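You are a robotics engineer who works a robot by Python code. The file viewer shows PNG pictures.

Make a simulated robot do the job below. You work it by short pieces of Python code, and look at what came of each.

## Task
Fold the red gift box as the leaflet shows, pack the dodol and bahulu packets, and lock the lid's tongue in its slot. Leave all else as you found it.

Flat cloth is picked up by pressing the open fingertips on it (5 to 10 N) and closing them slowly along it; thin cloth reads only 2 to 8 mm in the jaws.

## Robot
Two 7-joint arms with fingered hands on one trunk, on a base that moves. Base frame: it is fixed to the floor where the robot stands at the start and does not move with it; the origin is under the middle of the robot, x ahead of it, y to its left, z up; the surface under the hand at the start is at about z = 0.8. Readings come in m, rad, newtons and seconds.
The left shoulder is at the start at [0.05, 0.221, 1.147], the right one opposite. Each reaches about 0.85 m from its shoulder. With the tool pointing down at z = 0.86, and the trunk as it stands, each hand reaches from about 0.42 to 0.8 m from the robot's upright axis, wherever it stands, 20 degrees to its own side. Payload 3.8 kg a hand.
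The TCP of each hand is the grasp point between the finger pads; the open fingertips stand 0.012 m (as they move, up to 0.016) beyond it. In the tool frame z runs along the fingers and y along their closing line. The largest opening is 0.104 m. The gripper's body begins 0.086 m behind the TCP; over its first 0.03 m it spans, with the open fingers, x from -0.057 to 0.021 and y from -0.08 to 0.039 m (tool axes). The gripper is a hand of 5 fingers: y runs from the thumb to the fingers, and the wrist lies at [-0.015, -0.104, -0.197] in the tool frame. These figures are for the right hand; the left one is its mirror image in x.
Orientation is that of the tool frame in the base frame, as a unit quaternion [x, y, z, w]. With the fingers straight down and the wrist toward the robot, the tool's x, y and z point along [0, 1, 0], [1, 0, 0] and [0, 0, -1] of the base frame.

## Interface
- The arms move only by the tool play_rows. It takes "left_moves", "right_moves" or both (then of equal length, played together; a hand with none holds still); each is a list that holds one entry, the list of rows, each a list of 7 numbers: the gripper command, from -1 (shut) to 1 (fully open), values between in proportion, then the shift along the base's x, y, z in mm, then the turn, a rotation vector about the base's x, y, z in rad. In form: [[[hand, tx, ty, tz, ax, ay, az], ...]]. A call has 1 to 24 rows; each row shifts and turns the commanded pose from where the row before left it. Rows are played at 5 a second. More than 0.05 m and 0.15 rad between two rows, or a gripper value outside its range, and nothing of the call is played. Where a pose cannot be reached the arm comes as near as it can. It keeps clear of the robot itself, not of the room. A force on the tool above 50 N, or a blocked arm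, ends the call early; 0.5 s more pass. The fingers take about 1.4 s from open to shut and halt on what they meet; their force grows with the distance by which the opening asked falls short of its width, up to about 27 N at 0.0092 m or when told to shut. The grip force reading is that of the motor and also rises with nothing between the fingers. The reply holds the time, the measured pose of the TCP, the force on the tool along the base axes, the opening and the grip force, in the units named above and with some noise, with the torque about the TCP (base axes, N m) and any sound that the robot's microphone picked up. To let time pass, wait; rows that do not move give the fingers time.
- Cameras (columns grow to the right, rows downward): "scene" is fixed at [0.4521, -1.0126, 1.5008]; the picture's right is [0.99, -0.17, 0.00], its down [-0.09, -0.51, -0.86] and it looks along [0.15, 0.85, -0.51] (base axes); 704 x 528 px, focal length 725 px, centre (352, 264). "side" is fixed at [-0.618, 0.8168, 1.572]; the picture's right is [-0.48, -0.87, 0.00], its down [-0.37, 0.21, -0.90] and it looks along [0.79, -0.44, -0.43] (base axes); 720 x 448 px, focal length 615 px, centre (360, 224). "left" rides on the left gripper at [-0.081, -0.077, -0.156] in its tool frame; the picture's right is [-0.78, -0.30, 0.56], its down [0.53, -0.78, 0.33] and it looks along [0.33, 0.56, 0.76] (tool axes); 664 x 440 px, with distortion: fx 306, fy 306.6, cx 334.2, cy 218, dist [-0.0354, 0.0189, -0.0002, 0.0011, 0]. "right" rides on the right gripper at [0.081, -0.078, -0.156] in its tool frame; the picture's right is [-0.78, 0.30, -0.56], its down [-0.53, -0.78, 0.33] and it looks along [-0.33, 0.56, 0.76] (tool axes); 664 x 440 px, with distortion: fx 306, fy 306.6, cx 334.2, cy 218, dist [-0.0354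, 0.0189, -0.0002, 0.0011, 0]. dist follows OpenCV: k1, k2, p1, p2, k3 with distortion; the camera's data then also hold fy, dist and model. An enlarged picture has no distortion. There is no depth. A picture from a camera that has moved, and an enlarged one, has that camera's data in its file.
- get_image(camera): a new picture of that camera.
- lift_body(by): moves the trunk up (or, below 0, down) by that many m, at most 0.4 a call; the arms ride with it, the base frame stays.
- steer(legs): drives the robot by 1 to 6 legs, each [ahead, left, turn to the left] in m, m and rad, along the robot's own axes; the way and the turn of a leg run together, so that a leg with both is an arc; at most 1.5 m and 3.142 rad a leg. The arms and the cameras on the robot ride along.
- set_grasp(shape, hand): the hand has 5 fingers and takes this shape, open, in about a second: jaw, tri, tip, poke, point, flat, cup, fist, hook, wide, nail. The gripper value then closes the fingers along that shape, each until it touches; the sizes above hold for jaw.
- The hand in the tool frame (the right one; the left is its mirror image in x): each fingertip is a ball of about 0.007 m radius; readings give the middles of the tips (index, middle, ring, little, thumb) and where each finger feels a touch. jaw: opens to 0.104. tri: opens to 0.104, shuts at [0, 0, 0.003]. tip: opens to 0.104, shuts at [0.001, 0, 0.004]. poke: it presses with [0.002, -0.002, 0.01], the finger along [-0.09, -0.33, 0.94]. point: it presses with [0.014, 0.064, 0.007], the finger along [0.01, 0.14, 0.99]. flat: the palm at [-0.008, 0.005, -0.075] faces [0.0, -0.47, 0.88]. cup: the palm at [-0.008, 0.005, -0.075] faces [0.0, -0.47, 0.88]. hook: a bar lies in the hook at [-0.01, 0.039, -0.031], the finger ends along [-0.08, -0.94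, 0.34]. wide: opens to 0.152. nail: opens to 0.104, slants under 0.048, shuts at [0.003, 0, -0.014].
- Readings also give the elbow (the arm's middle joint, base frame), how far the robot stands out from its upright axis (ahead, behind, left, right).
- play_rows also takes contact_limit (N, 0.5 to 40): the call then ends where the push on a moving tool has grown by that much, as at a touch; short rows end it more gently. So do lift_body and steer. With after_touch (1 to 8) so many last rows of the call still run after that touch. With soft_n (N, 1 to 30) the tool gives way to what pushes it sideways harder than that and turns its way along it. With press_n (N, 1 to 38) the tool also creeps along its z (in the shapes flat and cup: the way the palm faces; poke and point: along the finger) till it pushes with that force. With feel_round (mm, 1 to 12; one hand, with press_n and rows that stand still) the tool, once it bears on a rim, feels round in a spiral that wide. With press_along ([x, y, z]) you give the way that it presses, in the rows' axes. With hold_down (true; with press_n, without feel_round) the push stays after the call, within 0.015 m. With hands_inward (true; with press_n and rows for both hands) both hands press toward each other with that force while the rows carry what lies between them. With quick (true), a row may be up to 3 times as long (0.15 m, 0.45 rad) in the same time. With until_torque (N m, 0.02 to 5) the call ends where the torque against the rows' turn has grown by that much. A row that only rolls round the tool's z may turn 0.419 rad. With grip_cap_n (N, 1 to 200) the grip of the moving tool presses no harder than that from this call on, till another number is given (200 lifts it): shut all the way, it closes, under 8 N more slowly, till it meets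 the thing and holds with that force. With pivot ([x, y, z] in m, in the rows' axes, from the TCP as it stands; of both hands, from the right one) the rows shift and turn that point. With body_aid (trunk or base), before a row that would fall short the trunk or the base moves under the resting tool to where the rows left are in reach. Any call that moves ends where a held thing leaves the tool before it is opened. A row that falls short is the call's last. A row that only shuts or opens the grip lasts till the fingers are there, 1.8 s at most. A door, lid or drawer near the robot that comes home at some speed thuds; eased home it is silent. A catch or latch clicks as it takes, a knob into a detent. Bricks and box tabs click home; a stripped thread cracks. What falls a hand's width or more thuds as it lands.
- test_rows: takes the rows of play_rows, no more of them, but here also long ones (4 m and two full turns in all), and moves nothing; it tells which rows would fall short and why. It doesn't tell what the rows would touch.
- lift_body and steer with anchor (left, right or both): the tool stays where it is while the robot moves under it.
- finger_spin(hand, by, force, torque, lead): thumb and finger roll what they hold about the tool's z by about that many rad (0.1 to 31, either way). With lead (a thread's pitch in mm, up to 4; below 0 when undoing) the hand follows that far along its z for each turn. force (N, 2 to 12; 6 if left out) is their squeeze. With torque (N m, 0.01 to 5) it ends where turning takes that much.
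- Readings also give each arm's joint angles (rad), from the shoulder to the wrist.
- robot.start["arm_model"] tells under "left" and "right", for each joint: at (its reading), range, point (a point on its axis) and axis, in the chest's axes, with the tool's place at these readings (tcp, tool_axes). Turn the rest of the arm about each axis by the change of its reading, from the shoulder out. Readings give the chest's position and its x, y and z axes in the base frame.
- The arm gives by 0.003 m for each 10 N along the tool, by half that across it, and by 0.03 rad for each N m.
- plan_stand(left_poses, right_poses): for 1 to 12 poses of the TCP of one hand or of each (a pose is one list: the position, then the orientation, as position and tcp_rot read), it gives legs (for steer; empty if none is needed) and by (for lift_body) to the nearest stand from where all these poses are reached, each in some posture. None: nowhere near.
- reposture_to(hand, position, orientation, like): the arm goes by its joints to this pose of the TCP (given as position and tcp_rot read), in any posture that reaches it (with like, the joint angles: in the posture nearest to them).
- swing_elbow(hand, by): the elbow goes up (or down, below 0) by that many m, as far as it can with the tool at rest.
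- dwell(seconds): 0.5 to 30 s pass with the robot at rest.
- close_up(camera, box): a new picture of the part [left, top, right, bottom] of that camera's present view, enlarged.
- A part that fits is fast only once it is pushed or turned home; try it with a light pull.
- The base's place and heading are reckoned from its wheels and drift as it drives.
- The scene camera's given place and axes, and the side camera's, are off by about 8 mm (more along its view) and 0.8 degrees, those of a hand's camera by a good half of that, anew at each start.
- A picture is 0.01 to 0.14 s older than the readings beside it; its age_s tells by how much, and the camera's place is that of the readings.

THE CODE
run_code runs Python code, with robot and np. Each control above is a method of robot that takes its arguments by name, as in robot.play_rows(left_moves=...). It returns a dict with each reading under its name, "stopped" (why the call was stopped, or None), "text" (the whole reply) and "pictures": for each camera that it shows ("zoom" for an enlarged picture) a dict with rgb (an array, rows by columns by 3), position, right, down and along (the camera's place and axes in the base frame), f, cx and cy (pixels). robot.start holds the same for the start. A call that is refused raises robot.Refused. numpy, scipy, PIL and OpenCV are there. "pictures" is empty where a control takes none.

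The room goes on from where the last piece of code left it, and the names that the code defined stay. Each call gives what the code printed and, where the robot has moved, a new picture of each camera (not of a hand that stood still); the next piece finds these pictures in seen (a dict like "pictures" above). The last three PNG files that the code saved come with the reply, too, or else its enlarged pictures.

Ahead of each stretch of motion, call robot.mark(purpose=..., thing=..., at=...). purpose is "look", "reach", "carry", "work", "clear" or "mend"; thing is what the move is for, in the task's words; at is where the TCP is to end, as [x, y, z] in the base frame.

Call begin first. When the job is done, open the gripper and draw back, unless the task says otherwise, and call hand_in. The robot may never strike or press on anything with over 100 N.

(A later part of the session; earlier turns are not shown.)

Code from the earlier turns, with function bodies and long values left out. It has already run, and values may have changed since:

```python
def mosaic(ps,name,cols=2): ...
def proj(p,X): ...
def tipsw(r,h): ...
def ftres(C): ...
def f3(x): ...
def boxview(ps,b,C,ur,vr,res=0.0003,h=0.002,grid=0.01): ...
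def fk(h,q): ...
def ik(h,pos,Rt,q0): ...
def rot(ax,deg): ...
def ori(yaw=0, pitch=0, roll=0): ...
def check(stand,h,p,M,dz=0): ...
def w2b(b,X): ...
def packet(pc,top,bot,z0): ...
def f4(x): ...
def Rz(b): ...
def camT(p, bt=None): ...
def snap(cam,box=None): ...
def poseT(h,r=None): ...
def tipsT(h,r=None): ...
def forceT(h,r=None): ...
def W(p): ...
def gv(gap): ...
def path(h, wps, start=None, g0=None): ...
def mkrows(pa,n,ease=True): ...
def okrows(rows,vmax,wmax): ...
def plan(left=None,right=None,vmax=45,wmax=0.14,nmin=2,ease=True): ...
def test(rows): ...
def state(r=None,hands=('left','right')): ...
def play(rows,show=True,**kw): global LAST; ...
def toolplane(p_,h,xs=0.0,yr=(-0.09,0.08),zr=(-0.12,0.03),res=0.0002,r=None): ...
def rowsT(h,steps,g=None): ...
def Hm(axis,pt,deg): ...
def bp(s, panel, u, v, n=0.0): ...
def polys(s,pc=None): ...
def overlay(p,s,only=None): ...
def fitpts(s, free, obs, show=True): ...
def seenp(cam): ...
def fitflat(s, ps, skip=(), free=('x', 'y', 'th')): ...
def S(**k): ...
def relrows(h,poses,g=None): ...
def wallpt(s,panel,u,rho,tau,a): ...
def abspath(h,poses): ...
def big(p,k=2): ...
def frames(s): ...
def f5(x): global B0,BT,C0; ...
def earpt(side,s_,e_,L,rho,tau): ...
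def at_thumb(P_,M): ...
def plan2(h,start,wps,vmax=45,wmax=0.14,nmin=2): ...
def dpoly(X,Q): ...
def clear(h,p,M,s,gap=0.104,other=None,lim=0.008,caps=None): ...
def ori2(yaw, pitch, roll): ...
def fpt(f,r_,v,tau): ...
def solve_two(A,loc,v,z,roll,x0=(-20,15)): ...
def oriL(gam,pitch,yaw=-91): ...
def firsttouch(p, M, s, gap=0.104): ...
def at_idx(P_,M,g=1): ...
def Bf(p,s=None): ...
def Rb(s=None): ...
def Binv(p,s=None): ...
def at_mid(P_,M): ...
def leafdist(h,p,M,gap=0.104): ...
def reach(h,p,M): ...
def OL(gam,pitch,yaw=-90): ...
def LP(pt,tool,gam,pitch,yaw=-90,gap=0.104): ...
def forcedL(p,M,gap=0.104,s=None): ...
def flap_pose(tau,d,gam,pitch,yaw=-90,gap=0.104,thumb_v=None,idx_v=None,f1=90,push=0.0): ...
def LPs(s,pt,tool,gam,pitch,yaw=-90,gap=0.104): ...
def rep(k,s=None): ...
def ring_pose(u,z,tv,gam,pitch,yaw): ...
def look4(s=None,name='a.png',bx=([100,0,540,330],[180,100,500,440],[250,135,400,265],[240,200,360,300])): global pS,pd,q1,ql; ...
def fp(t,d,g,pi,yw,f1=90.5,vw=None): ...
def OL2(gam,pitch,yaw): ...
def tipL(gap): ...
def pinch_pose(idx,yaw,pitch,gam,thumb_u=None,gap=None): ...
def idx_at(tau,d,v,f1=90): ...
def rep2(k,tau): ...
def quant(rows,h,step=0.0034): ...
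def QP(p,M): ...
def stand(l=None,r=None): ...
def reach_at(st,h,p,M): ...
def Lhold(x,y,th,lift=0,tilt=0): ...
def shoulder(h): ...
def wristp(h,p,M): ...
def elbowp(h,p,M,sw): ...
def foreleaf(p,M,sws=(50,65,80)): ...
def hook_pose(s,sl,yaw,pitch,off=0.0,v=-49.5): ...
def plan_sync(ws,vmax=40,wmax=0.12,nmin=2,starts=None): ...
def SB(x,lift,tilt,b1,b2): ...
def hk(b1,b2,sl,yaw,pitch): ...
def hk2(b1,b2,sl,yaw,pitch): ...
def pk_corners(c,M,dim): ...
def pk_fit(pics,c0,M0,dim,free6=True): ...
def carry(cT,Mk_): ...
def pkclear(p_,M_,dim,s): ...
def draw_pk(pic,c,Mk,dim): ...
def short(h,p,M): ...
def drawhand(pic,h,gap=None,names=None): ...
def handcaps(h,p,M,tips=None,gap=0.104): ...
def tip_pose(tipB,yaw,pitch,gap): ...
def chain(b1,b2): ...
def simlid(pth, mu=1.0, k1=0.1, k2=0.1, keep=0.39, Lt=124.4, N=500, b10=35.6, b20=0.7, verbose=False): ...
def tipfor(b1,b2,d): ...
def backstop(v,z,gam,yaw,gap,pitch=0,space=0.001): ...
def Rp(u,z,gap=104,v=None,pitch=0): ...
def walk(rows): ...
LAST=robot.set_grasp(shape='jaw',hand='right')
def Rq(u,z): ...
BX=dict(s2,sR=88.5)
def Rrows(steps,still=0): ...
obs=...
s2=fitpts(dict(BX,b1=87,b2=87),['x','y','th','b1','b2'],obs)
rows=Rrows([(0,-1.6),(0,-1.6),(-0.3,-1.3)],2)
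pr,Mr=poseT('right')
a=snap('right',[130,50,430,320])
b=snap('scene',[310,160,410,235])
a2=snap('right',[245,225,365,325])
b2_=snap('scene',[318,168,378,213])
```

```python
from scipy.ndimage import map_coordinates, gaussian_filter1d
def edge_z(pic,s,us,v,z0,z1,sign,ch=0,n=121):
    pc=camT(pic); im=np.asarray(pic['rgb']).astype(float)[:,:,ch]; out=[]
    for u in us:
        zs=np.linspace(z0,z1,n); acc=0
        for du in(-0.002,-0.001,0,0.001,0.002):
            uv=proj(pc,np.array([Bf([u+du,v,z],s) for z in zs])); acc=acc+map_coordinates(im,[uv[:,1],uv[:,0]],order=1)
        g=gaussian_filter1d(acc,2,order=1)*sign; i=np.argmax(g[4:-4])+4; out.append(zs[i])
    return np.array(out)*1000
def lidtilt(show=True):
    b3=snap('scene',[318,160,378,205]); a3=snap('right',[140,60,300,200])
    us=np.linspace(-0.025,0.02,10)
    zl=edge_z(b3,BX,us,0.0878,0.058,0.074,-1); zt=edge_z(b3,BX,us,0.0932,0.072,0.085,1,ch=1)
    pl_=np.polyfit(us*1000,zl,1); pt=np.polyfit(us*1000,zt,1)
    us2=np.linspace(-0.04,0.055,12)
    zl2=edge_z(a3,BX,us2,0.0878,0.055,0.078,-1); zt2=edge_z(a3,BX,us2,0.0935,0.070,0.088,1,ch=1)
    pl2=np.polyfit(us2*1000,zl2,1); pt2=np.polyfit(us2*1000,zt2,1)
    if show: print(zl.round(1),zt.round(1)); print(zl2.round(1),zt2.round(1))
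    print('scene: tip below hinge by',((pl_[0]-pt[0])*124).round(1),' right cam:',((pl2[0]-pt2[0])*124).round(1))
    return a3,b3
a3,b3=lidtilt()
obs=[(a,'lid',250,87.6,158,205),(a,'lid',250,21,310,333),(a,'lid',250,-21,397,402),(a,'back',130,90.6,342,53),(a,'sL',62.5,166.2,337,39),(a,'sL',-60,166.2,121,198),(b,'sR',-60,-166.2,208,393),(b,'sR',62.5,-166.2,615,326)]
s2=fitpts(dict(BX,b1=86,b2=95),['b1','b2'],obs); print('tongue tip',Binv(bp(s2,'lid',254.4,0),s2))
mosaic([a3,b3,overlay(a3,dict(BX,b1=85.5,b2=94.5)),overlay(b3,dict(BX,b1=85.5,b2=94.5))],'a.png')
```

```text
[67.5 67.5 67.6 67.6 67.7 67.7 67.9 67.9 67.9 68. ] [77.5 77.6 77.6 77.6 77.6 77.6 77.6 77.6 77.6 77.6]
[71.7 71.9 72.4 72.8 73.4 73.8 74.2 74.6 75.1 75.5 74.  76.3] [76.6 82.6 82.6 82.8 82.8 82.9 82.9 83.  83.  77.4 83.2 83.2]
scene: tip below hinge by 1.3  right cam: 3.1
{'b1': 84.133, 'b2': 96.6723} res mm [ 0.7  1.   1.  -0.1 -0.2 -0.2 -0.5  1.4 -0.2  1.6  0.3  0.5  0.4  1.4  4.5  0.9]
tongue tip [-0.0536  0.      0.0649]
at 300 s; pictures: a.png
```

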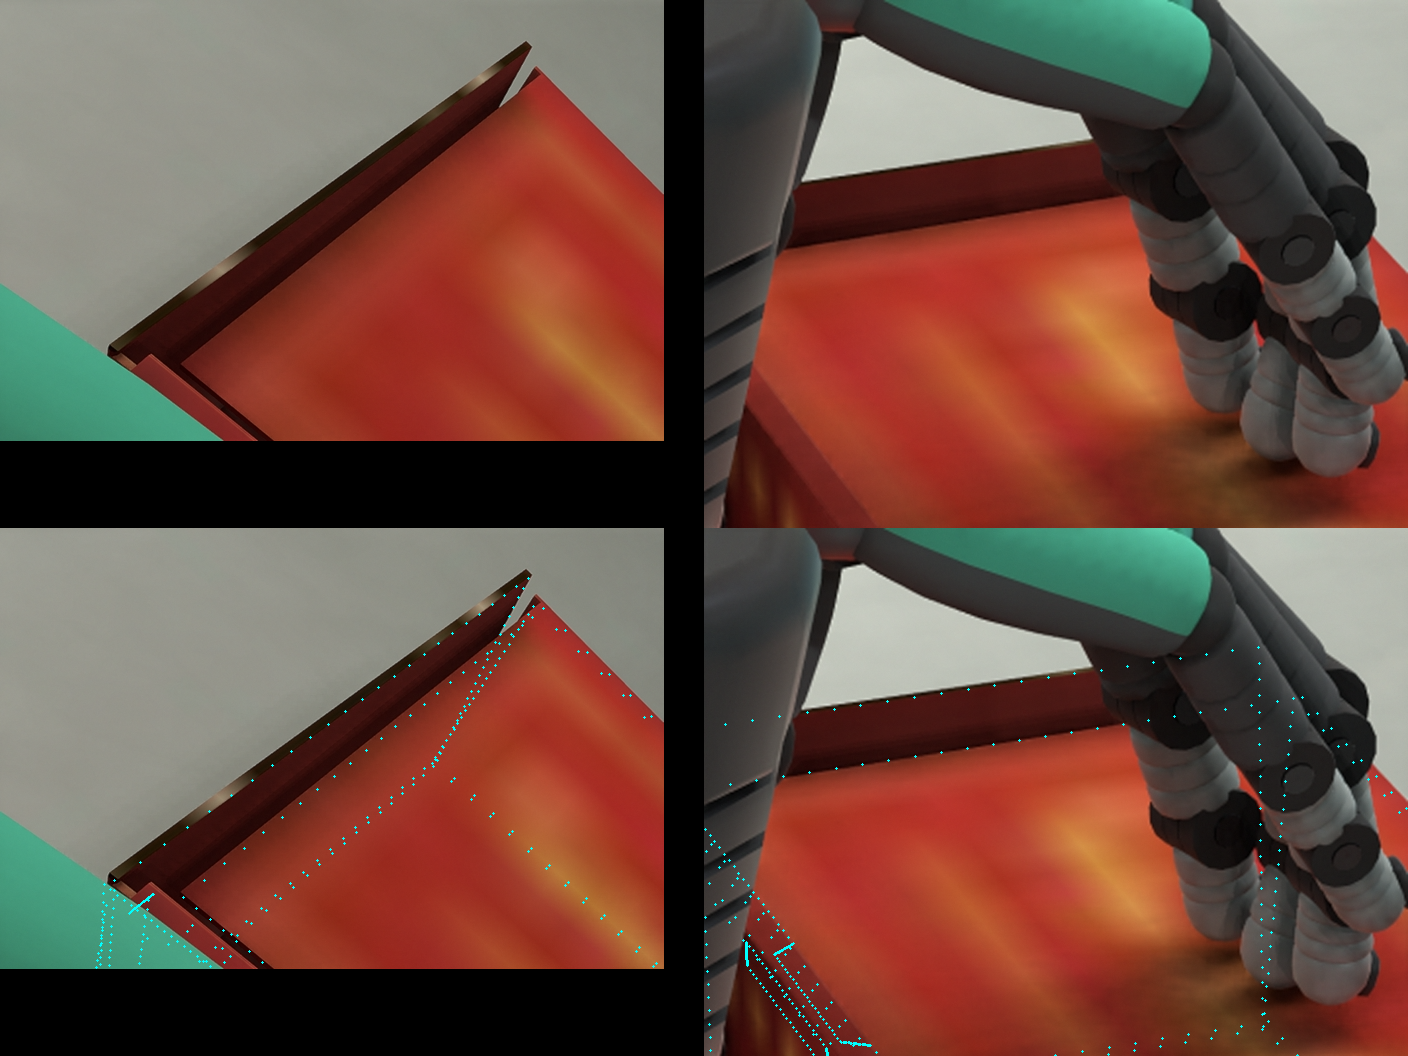

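```python
rows=Rrows([(-1.5,0.3),(-1.5,0.3),(-1.5,0),(-1.5,0),(-1.5,0)],2)
pr,Mr=poseT('right')
robot.mark(purpose='work',thing="lid's tongue",at=W(pr+[-0.0075,0,0.0006]))
play(rows,contact_limit=3)
print(LAST['text'][-400:])
print('R tips',np.array([Binv(t_,BX) for t_ in tipsT('right')]).round(4))
a3,b3=lidtilt()
a=snap('right',[130,50,430,320]); b=snap('scene',[310,160,410,235]); mosaic([a,b,a3,b3],'a.png')
```

```text
t 302.3 stopped None
  left tcp [0.0154 0.1096 0.027 ] y [ 0.01 -1.   -0.01] z [ 0.34  0.01 -0.94] F [-0.8 -0.5 -0.4] gap 0.0625 grip 0.0 q [0.106, 1.154, -0.436, 2.466, 0.934, -0.911, -0.518]
     index [0.0118 0.0711 0.0207] thumb [0.0171 0.148  0.0245]
  right tcp [0.0734 0.0245 0.0787] y [0.98 0.18 0.01] z [ 0.01  0.   -1.  ] F [ 0.8 -1.   1.6] gap 0.0969 grip 0.1 q [1.499, 0.436, -1.602, 2.049, 0.719, -1.356, 1.314]
     index [0.1296 0.0415 0.0771] thumb [0.0151 0.0136 0.0771]
   ['left_mean force: [-0.02, -0.28, -0.21]', 'right_mean force: [0.87, -0.38, 1.63]', 'right_touch: [-, [-0.0083, 0.0623, 0.0107], -, -, -]', "right joints allow a turn about the tool's z of: [1.92, -3.84]", 'heard: click']
, 0.719, -1.356, 1.314]
right_elbow: [0.5288, -0.126, 1.0856]
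right joints allow a turn about the tool's z of: [1.92, -3.84]
trunk travel left (down, up): [-0.226, 0.23]
robot x, y, heading: [0.2195, 0.211, -0.047]
stands out: [0.505, 0.347, 0.559, 0.368]
chest position: [0.2289, 0.2087, 1.1532]
chest axes: [[0.9893, -0.0417, -0.1396], [0.0421, 0.9991, 0.0], [0.1395, -0.0059, 0.9902]]
heard: click
R tips [[ 0.0094 -0.0057  0.0771]
 [ 0.014  -0.0225  0.0745]
 [ 0.0158 -0.0397  0.079 ]
 [ 0.0156 -0.0546  0.0983]
 [-0.1055 -0.0315  0.0771]]
[69.7 69.7 69.6 69.6 69.5 69.5 69.5 69.3 69.3 69.2] [77.6 77.6 77.6 77.6 77.6 77.6 77.6 77.6 77.6 77.6]
[76.3 76.5 76.7 76.9 77.2 77.2 77.2 77.2 77.2 77.2 66.3 75.3] [78.4 84.2 84.4 84.4 84.6 84.6 84.7 84.8 84.8 79.1 85.  84.8]
scene: tip below hinge by -1.4  right cam: -7.0
at 303 s; pictures: scene, right, side, a.png
```

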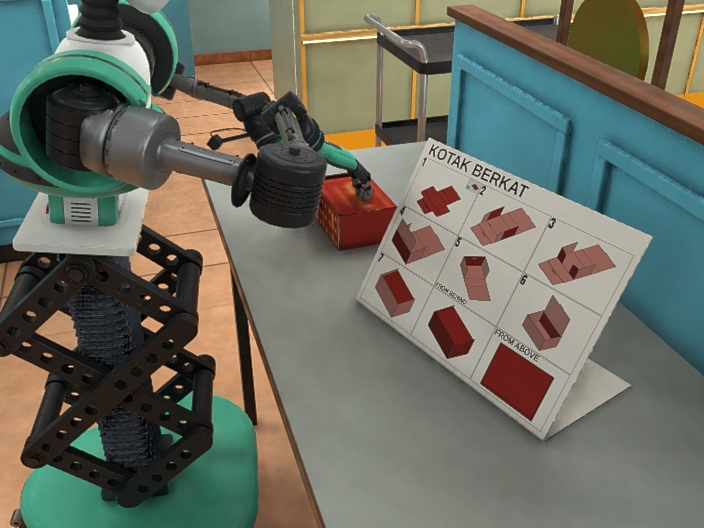

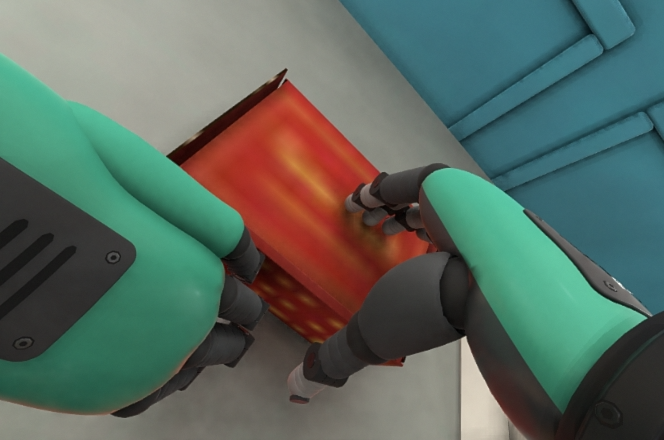

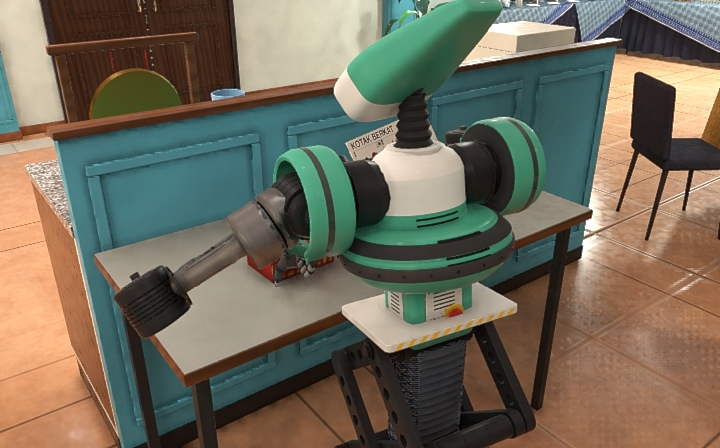

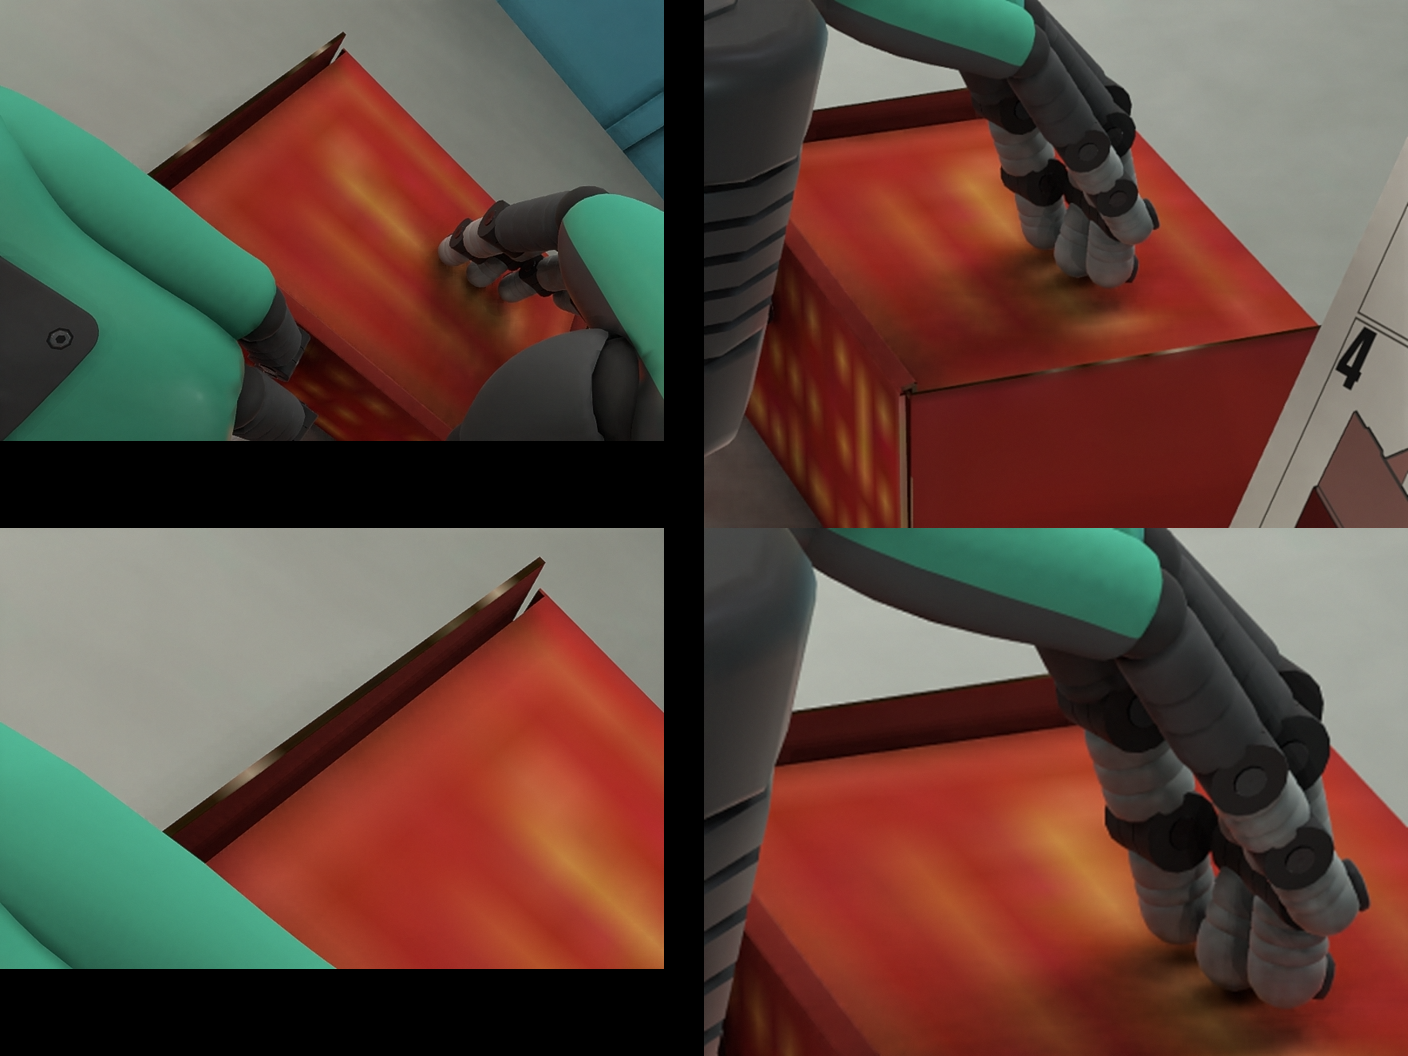

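```python
rows=Rrows([(0,2),(0,5),(0,9),(0,9),(0,5)])
pr,Mr=poseT('right')
robot.mark(purpose='clear',thing='lid of the gift box',at=W(pr+[0,0,0.03]))
play(rows)
a3,b3=lidtilt()
a=snap('right',[130,50,430,320]); b=snap('scene',[310,160,410,255]); mosaic([a,b,a3,b3],'a.png')
```

```text
t 304.9 stopped None
  left tcp [0.0153 0.1096 0.027 ] y [ 0.01 -1.   -0.01] z [ 0.34  0.01 -0.94] F [ 0.4  0.5 -0.3] gap 0.0625 grip 0.1 q [0.106, 1.154, -0.436, 2.466, 0.934, -0.913, -0.518]
     index [0.0117 0.0711 0.0207] thumb [0.017  0.148  0.0245]
  right tcp [0.073  0.0249 0.1089] y [0.98 0.19 0.  ] z [ 0.  0. -1.] F [ 1.  -1.2 -0.2] gap 0.0968 grip 0.1 q [1.536, 0.436, -1.545, 2.065, 0.789, -1.4, 1.29]
     index [0.1291 0.0419 0.1073] thumb [0.0147 0.0139 0.1074]
   ["right joints allow a turn about the tool's z of: [1.92, -3.84]"]
[69.7 69.7 69.6 69.6 69.5 69.5 69.3 69.3 69.3 69.2] [77.6 77.6 77.6 77.6 77.6 77.6 77.6 77.6 77.6 77.6]
[77.2 77.2 77.2 77.2 69.  77.  66.7 76.3 76.9 75.5 68.4 62.3] [79.  85.9 86.  86.  86.2 86.2 86.4 86.5 86.5 79.8 86.5 86.4]
scene: tip below hinge by -1.5  right cam: -14.6
at 306 s; pictures: scene, right, side, a.png
```

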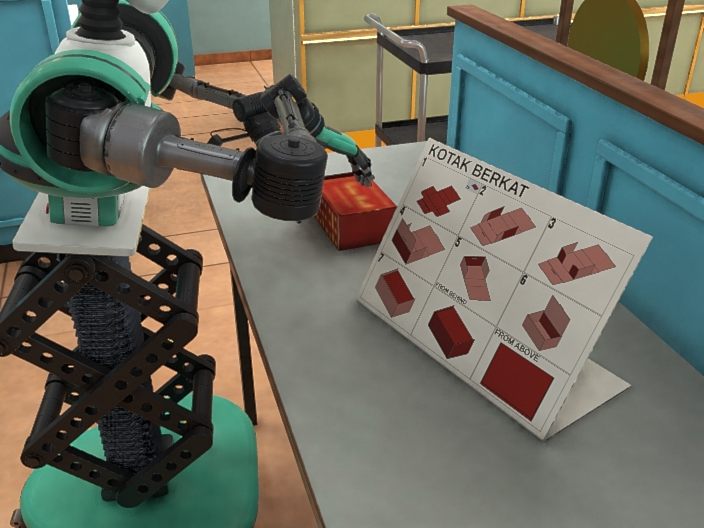

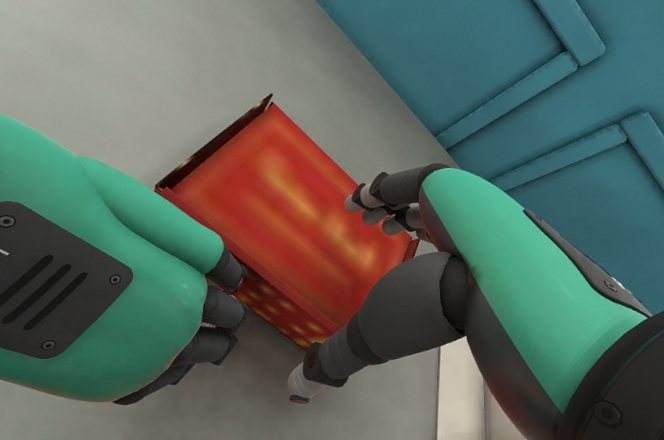

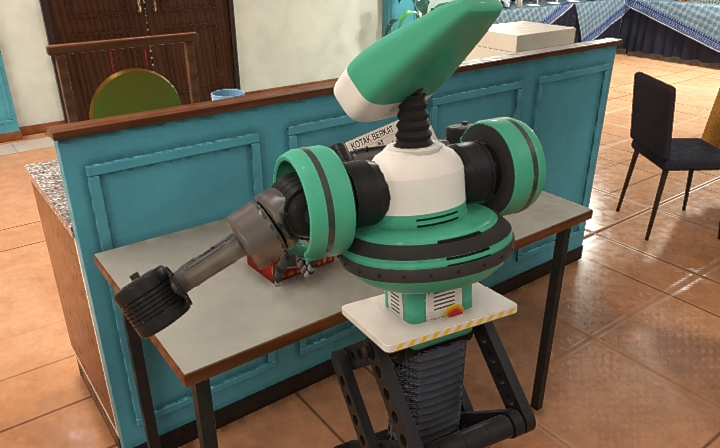

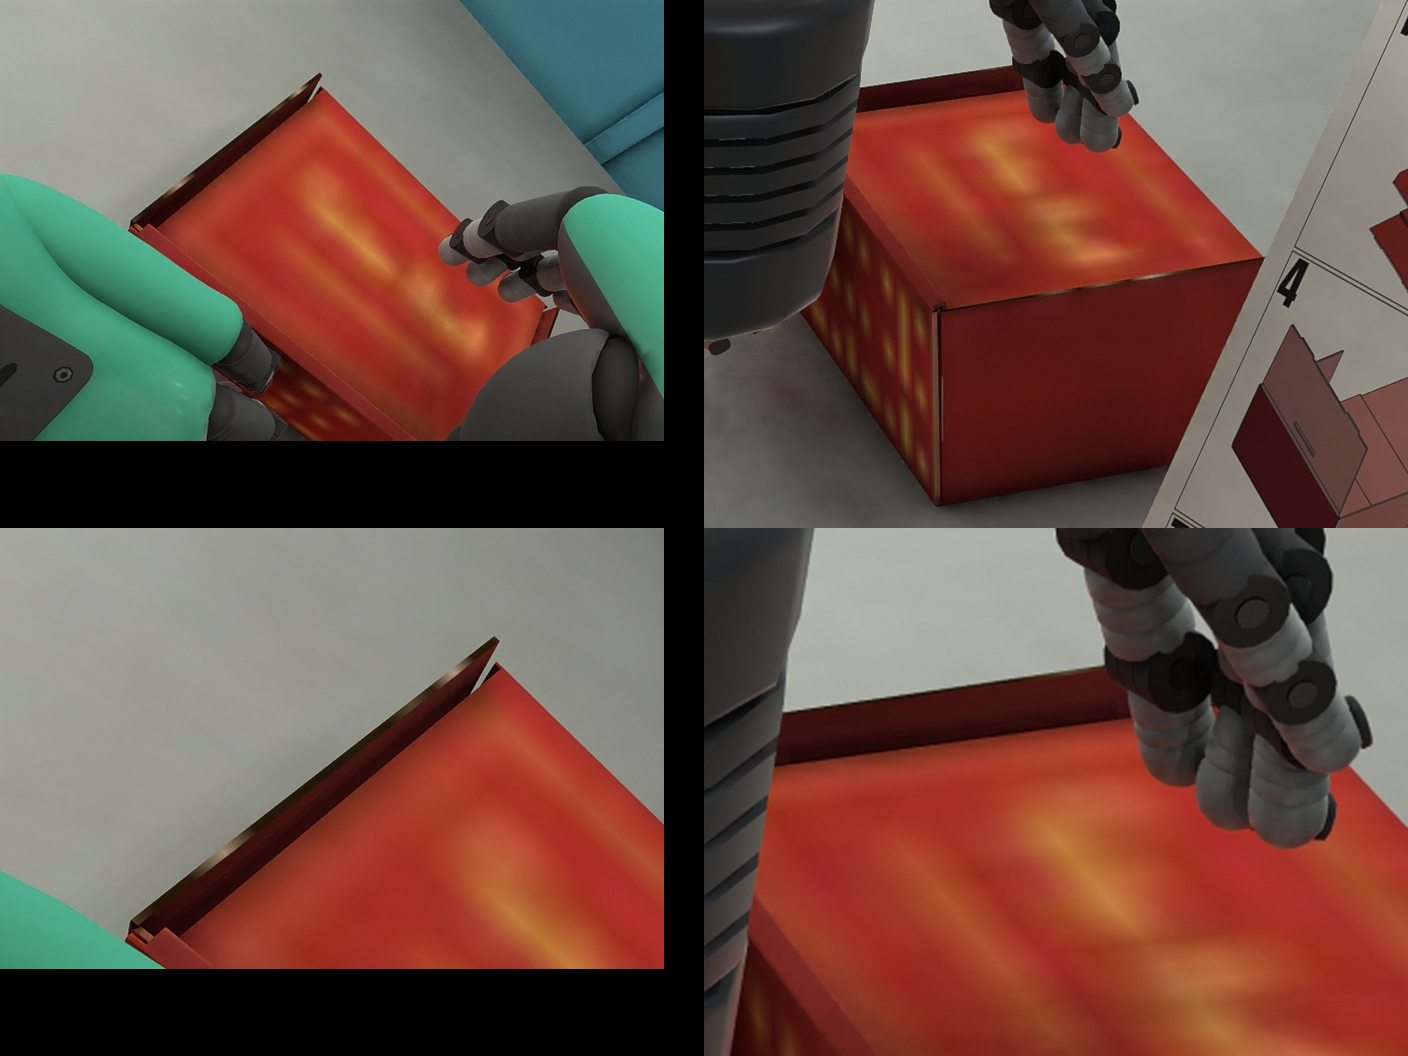

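```python
BX.update(b1=90,b2=89.4)
p,M=poseT('left'); pr,Mr=poseT('right')
Lw=[(p+[-0.012,0.012,0.018],oriL(16,0,-90),gv(0.07)),(p+[-0.012,0.06,0.07],oriL(8,0,-87),gv(0.088)),(np.array([0.02,0.26,0.16]),oriL(4,0,-78),1.0)]
Rw=[(pr+[0,-0.008,0.025],Mr,1.0),(pr+[-0.008,-0.045,0.075],Mr,1.0),(np.array([0.05,-0.085,0.225]),Mr,1.0)]
rows=quant(plan_sync({'left':Lw,'right':Rw},vmax=32),'left'); print(len(rows['left']))
for s_ in walk(rows):
    l,r=s_['left'],s_['right']; oc=handcaps('right',r[0],r[1],gap=r[2])
    print(l[0].round(3),clear('left',l[0],l[1],BX,gap=l[2],other=oc,lim=0.016),'|',r[0].round(3),clear('right',r[0],r[1],BX,gap=r[2],lim=0.016),leafdist('right',r[0],r[1]),min(foreleaf(r[0],r[1])))
test(rows)
```

```text
9
[0.009 0.114 0.034] {'little0/front': 5, 'little0/strip': 7, 'little0/inner': 10, 'little0/eL': 10, 'little0/lid': 12, 'ring0/front': 13} | [0.073 0.022 0.119] {} ('palm', 157) 164
[0.003 0.126 0.05 ] {'little0/front': 9, 'little0/strip': 9, 'little0/inner': 14, 'little0/eL': 16} | [0.073 0.014 0.14 ] {} ('palm', 149) 166
[0.003 0.144 0.072] {} | [ 0.07  -0.     0.162] {} ('palm', 137) 172
[0.003 0.165 0.092] {} | [ 0.066 -0.016  0.18 ] {} ('little1', 125) 179
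[0.004 0.186 0.11 ] {} | [ 0.062 -0.032  0.194] {} ('little0', 111) 186
[0.007 0.208 0.127] {} | [ 0.059 -0.048  0.207] {} ('little0', 98) 195
[0.012 0.231 0.143] {} | [ 0.055 -0.064  0.217] {} ('little0', 85) 204
[0.018 0.251 0.155] {} | [ 0.051 -0.079  0.223] {} ('little0', 75) 213
[0.02 0.26 0.16] {} | [ 0.05  -0.085  0.225] {} ('little0', 71) 217
9 rows: every row is in reach
left fingertips at the last pose, as now bent (base frame): [[0.566, 0.442, 0.956], [0.582, 0.448, 0.957], [0.597, 0.454, 0.962], [0.611, 0.457, 0.975], [0.544, 0.516, 0.957]]
right fingertips at the last pose, as now bent (base frame): [[0.694, 0.168, 1.024], [0.701, 0.152, 1.021], [0.706, 0.136, 1.025], [0.709, 0.121, 1.044], [0.585, 0.123, 1.024]]
at 308 s; pictures: scene, side
```

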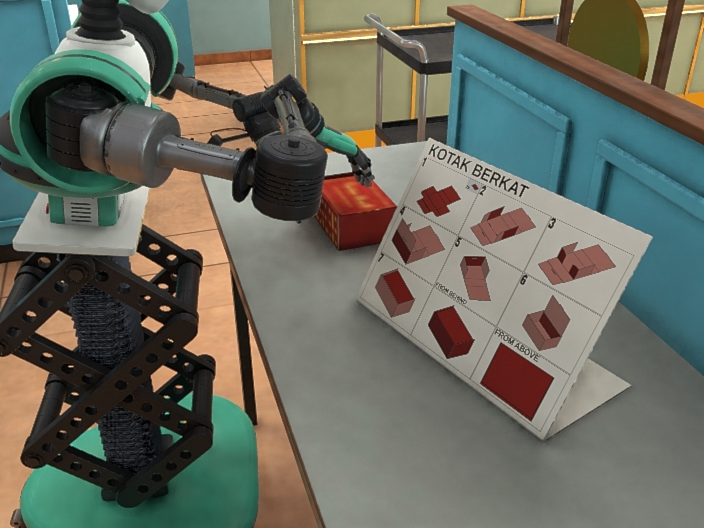

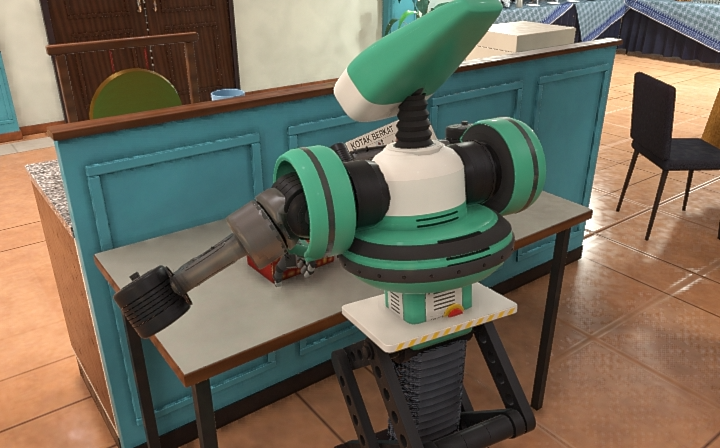

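```python
Lw[0]=(p+[-0.016,0.008,0.01],oriL(17,0,-90),gv(0.066)); Lw[1]=(p+[-0.018,0.06,0.065],oriL(8,0,-87),gv(0.088))
rows=quant(plan_sync({'left':Lw,'right':Rw},vmax=28),'left')
robot.mark(purpose='clear',thing='gift box',at=W(Lw[-1][0]))
play(rows)
a=snap('right',[10,40,330,310]); b=snap('scene',[295,160,415,255]); cb=snap('left'); lf=snap('scene',[350,130,670,450]); mosaic([a,b,cb,lf],'a.png')
```

```text
t 311.0 stopped None
  left tcp [0.0197 0.2613 0.1589] y [ 0.21 -0.98 -0.  ] z [ 0.07  0.02 -1.  ] F [0.3 0.1 0.2] gap 0.1042 grip 0.1 q [0.728, 2.103, -0.747, 2.377, 2.395, -0.745, -1.105]
     index [0.0264 0.2033 0.1554] thumb [0.0073 0.3204 0.158 ]
  right tcp [ 0.0507 -0.0846  0.2256] y [0.98 0.19 0.  ] z [ 0.  0. -1.] F [-0.4 -0.1  0.1] gap 0.0968 grip 0.0 q [1.689, 0.824, -1.297, 2.274, 1.162, -1.456, 1.058]
     index [ 0.1068 -0.0676  0.224 ] thumb [-0.0076 -0.0956  0.2241]
   ["left joints allow a turn about the tool's z of: [2.967, -0.349]", "right joints allow a turn about the tool's z of: [2.618, -3.665]"]
at 312 s; pictures: scene, right, left, side, a.png
```

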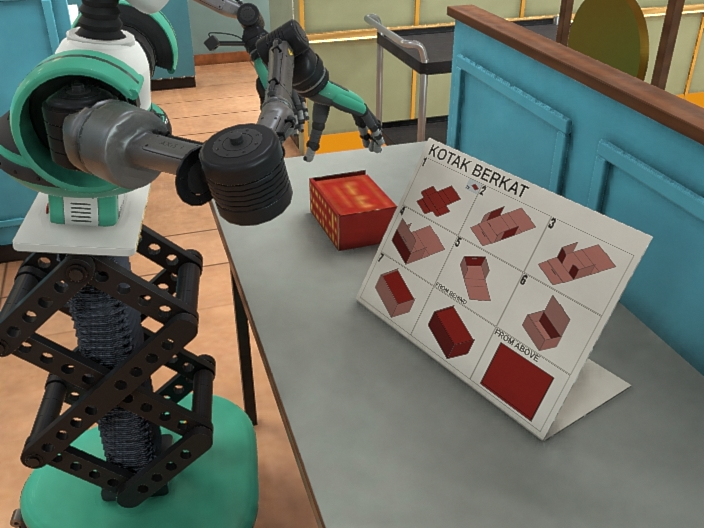

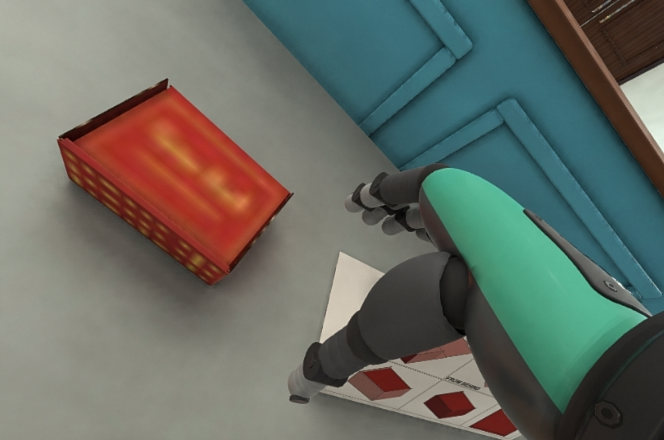

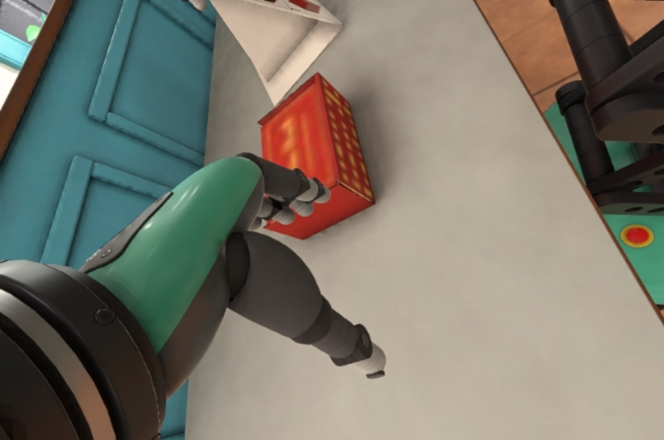

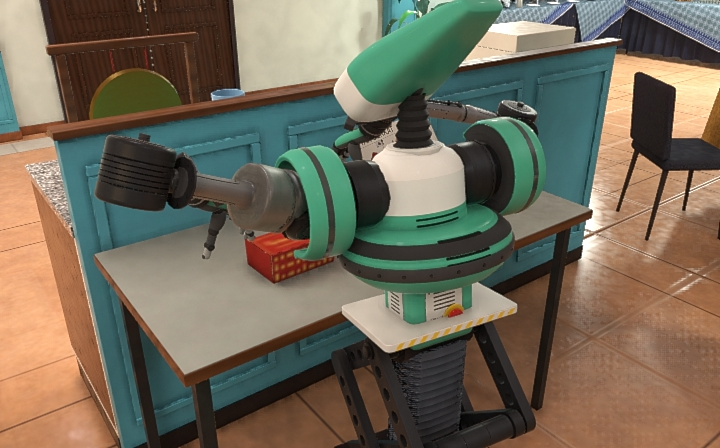

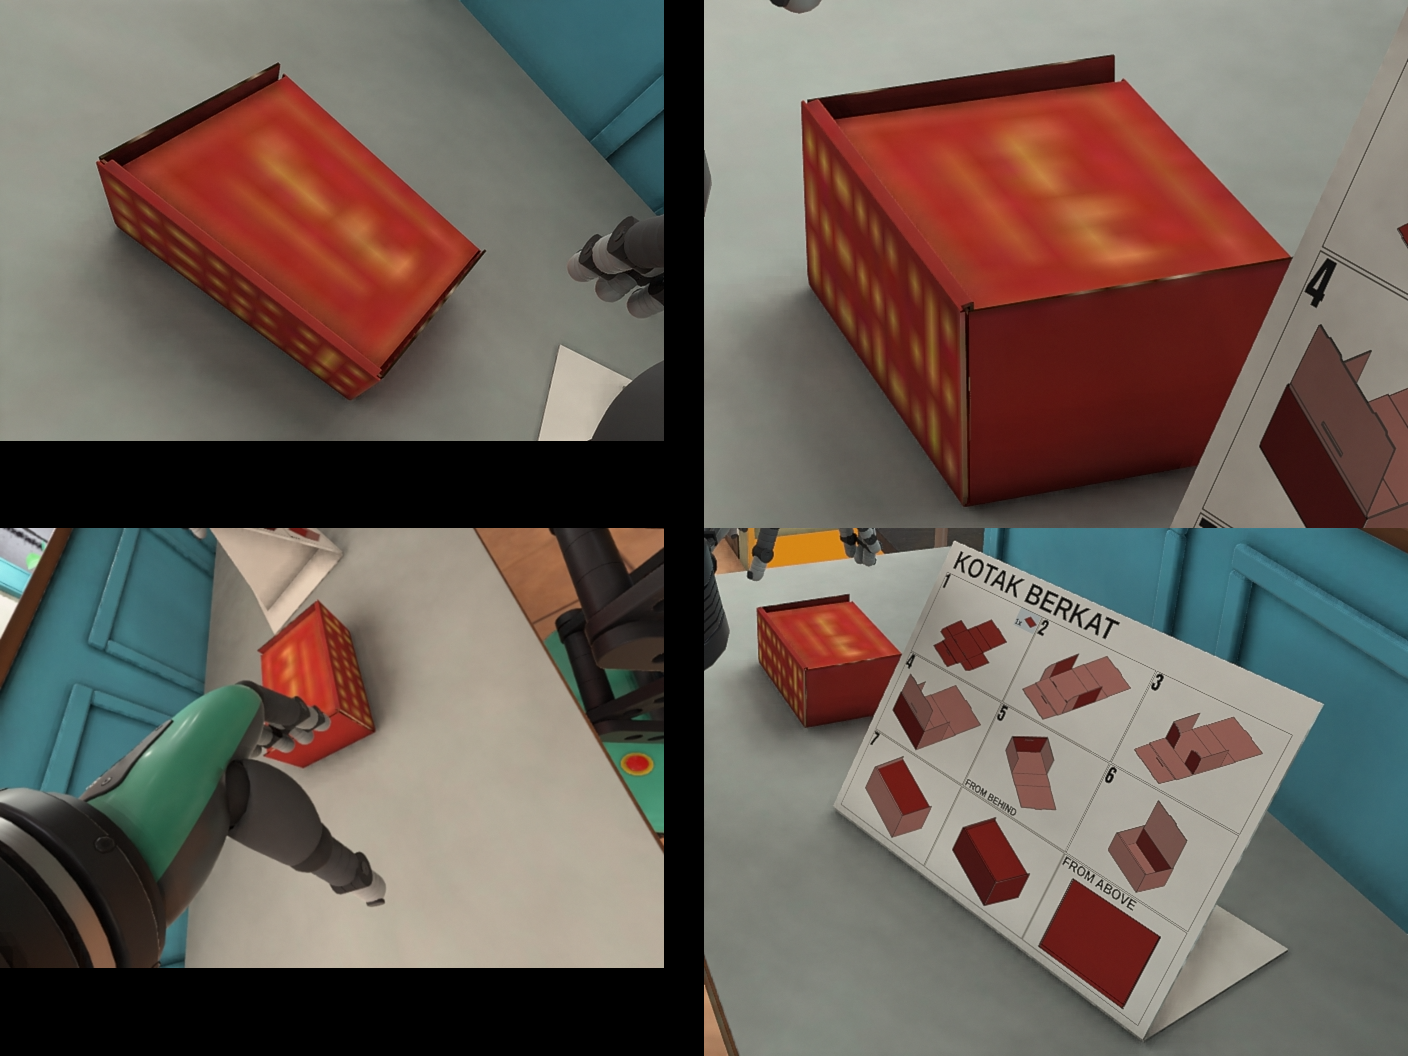

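```python
a3,b3=lidtilt()
obs=[(a,'back',130,90.6,284,75),(a,'back',130,-90.6,478,251),(a,'sL',62.5,166.2,279,64),(a,'sL',-60,166.2,101,158),(a,'sR',62.5,-166.2,485,251),(a,'sR',-60,-166.2,382,378),(a,'floor',-63.5,-91.5,353,399),
(b,'back',130,90.6,420,80),(b,'sL',62.5,166.2,410,56),(b,'sL',-60,166.2,104,101),(b,'sR',-60,-166.2,266,309),(b,'floor',-63.5,-91.5,263,505)]
s2=fitpts(dict(BX),['x','y','z','th','b1','sL','sR'],obs)
st=robot.start['pictures']['scene']; now=snap('scene'); z7=snap('scene',[365,260,490,370])
mosaic([dict(st),now,z7,snap('scene',[300,165,410,255])],'a.png')
```

```text
[69.9 69.7 69.7 69.6 69.6 69.5 69.5 69.3 69.3 69.3] [77.6 77.6 77.6 77.6 77.6 77.6 77.6 77.6 77.6 77.6]
[55.8 55.8 55.8 55.8 73.6 73.6 73.8 73.8 73.8 73.8 73.8 74.4] [70.6 70.6 70.6 70.6 81.6 81.6 81.7 81.7 81.9 78.4 82.  82. ]
scene: tip below hinge by -1.5  right cam: 12.3
{'x': 0.121, 'y': 0.0482, 'z': -0.0002, 'th': 1.1547, 'b1': 87.8886, 'sL': 86.9976, 'sR': 88.4129} res mm [-0.2  0.4  1.9  0.3 -0.2  0.3  0.1  0.   0.  -1.   0.5 -1.4 -2.   1.2 -0.5  0.1 -0.3 -0.3  0.6 -0.4  1.3  1.5 -1.1 -0.6]
at 315 s; pictures: a.png
```

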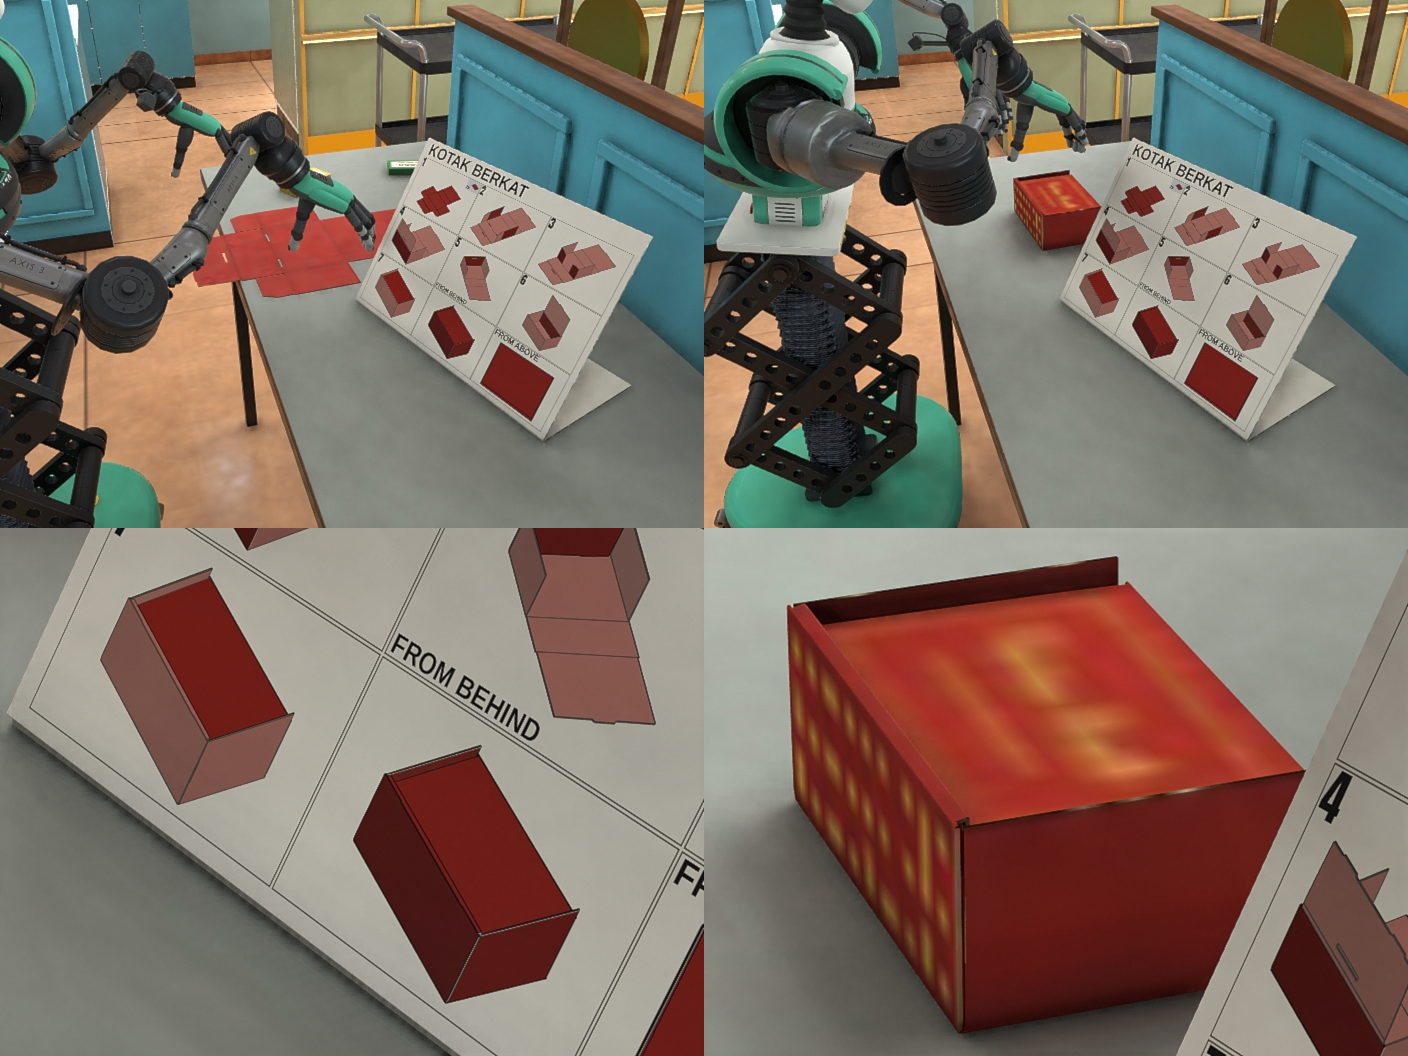

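```python
d2=snap('side',[225,228,315,288]); r2=snap('right',[140,65,200,110]); r3=snap('right',[255,175,315,220]); l2=snap('left',[235,85,345,160])
mosaic([d2,r2,r3,l2],'a.png')
sN=dict(s2,b1=90,b2=89.4); mosaic([overlay(x,sN) for x in(d2,r2,r3,l2)],'b.png')
```

```text
at 317 s; pictures: a.png, b.png
```

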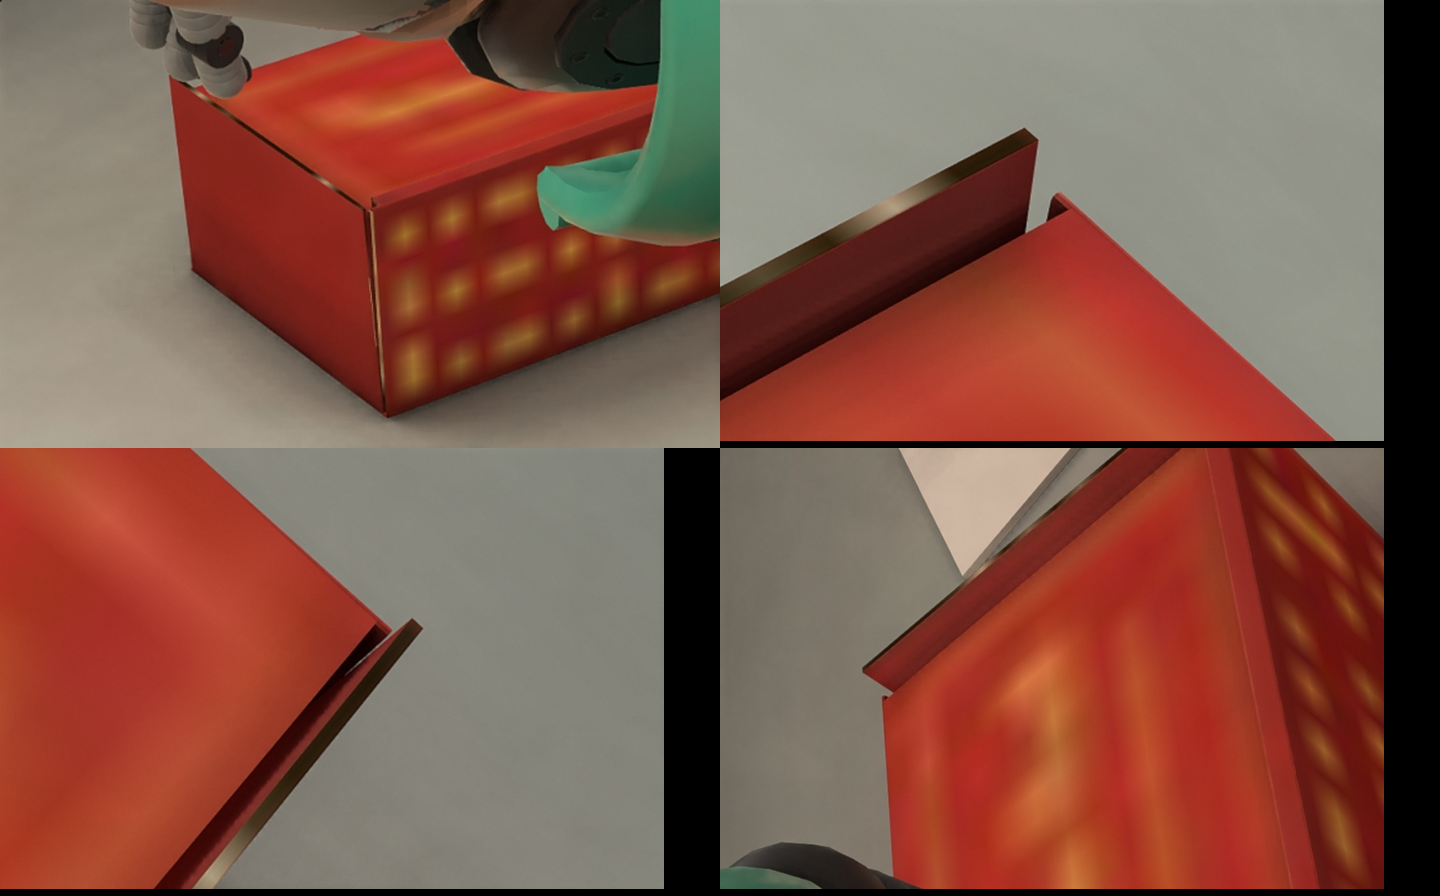

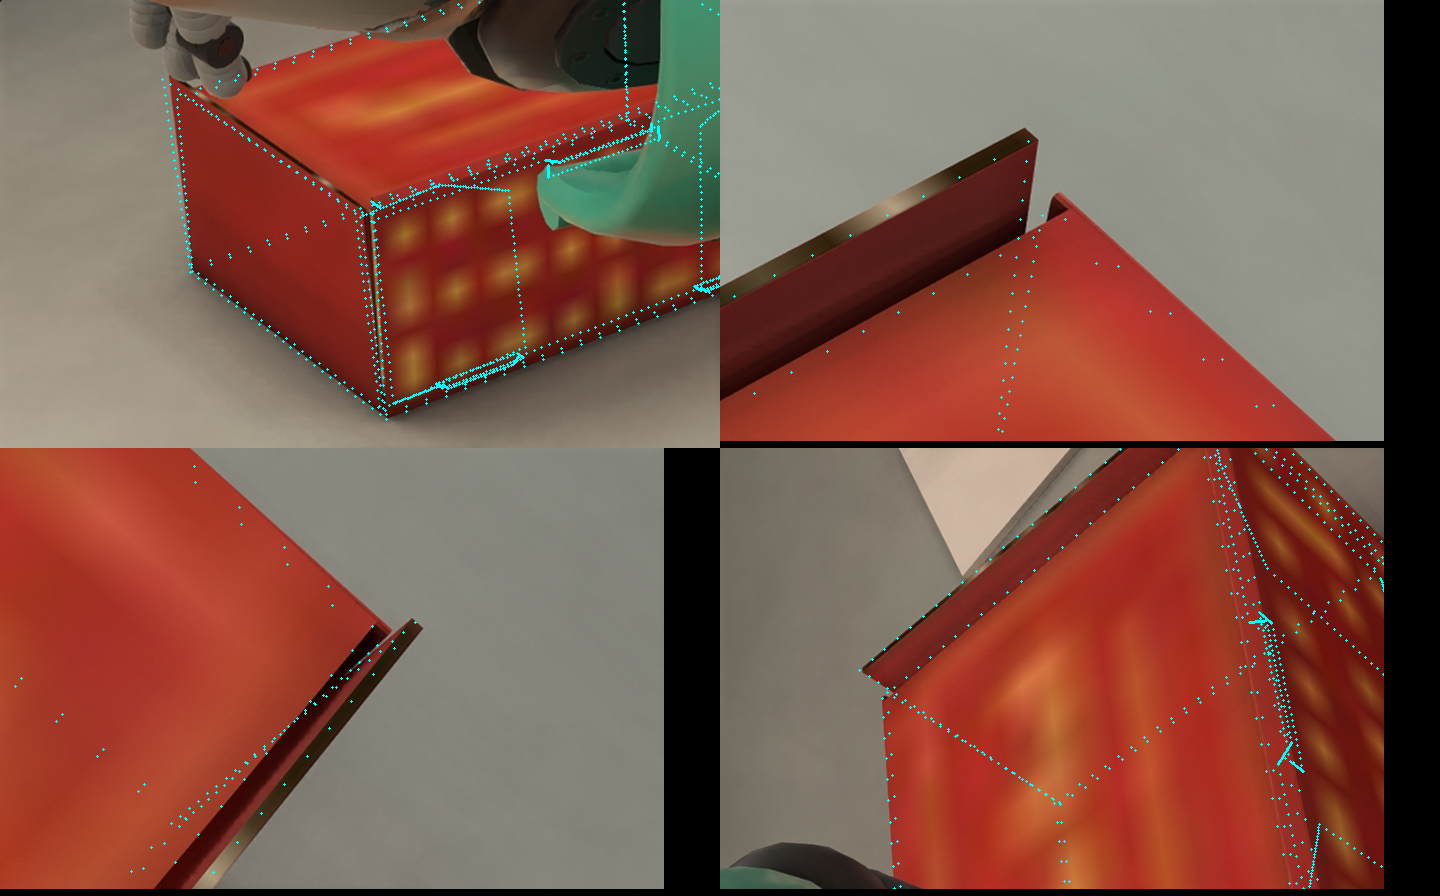

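Request:
hand_in()

```text
Handed in.
```

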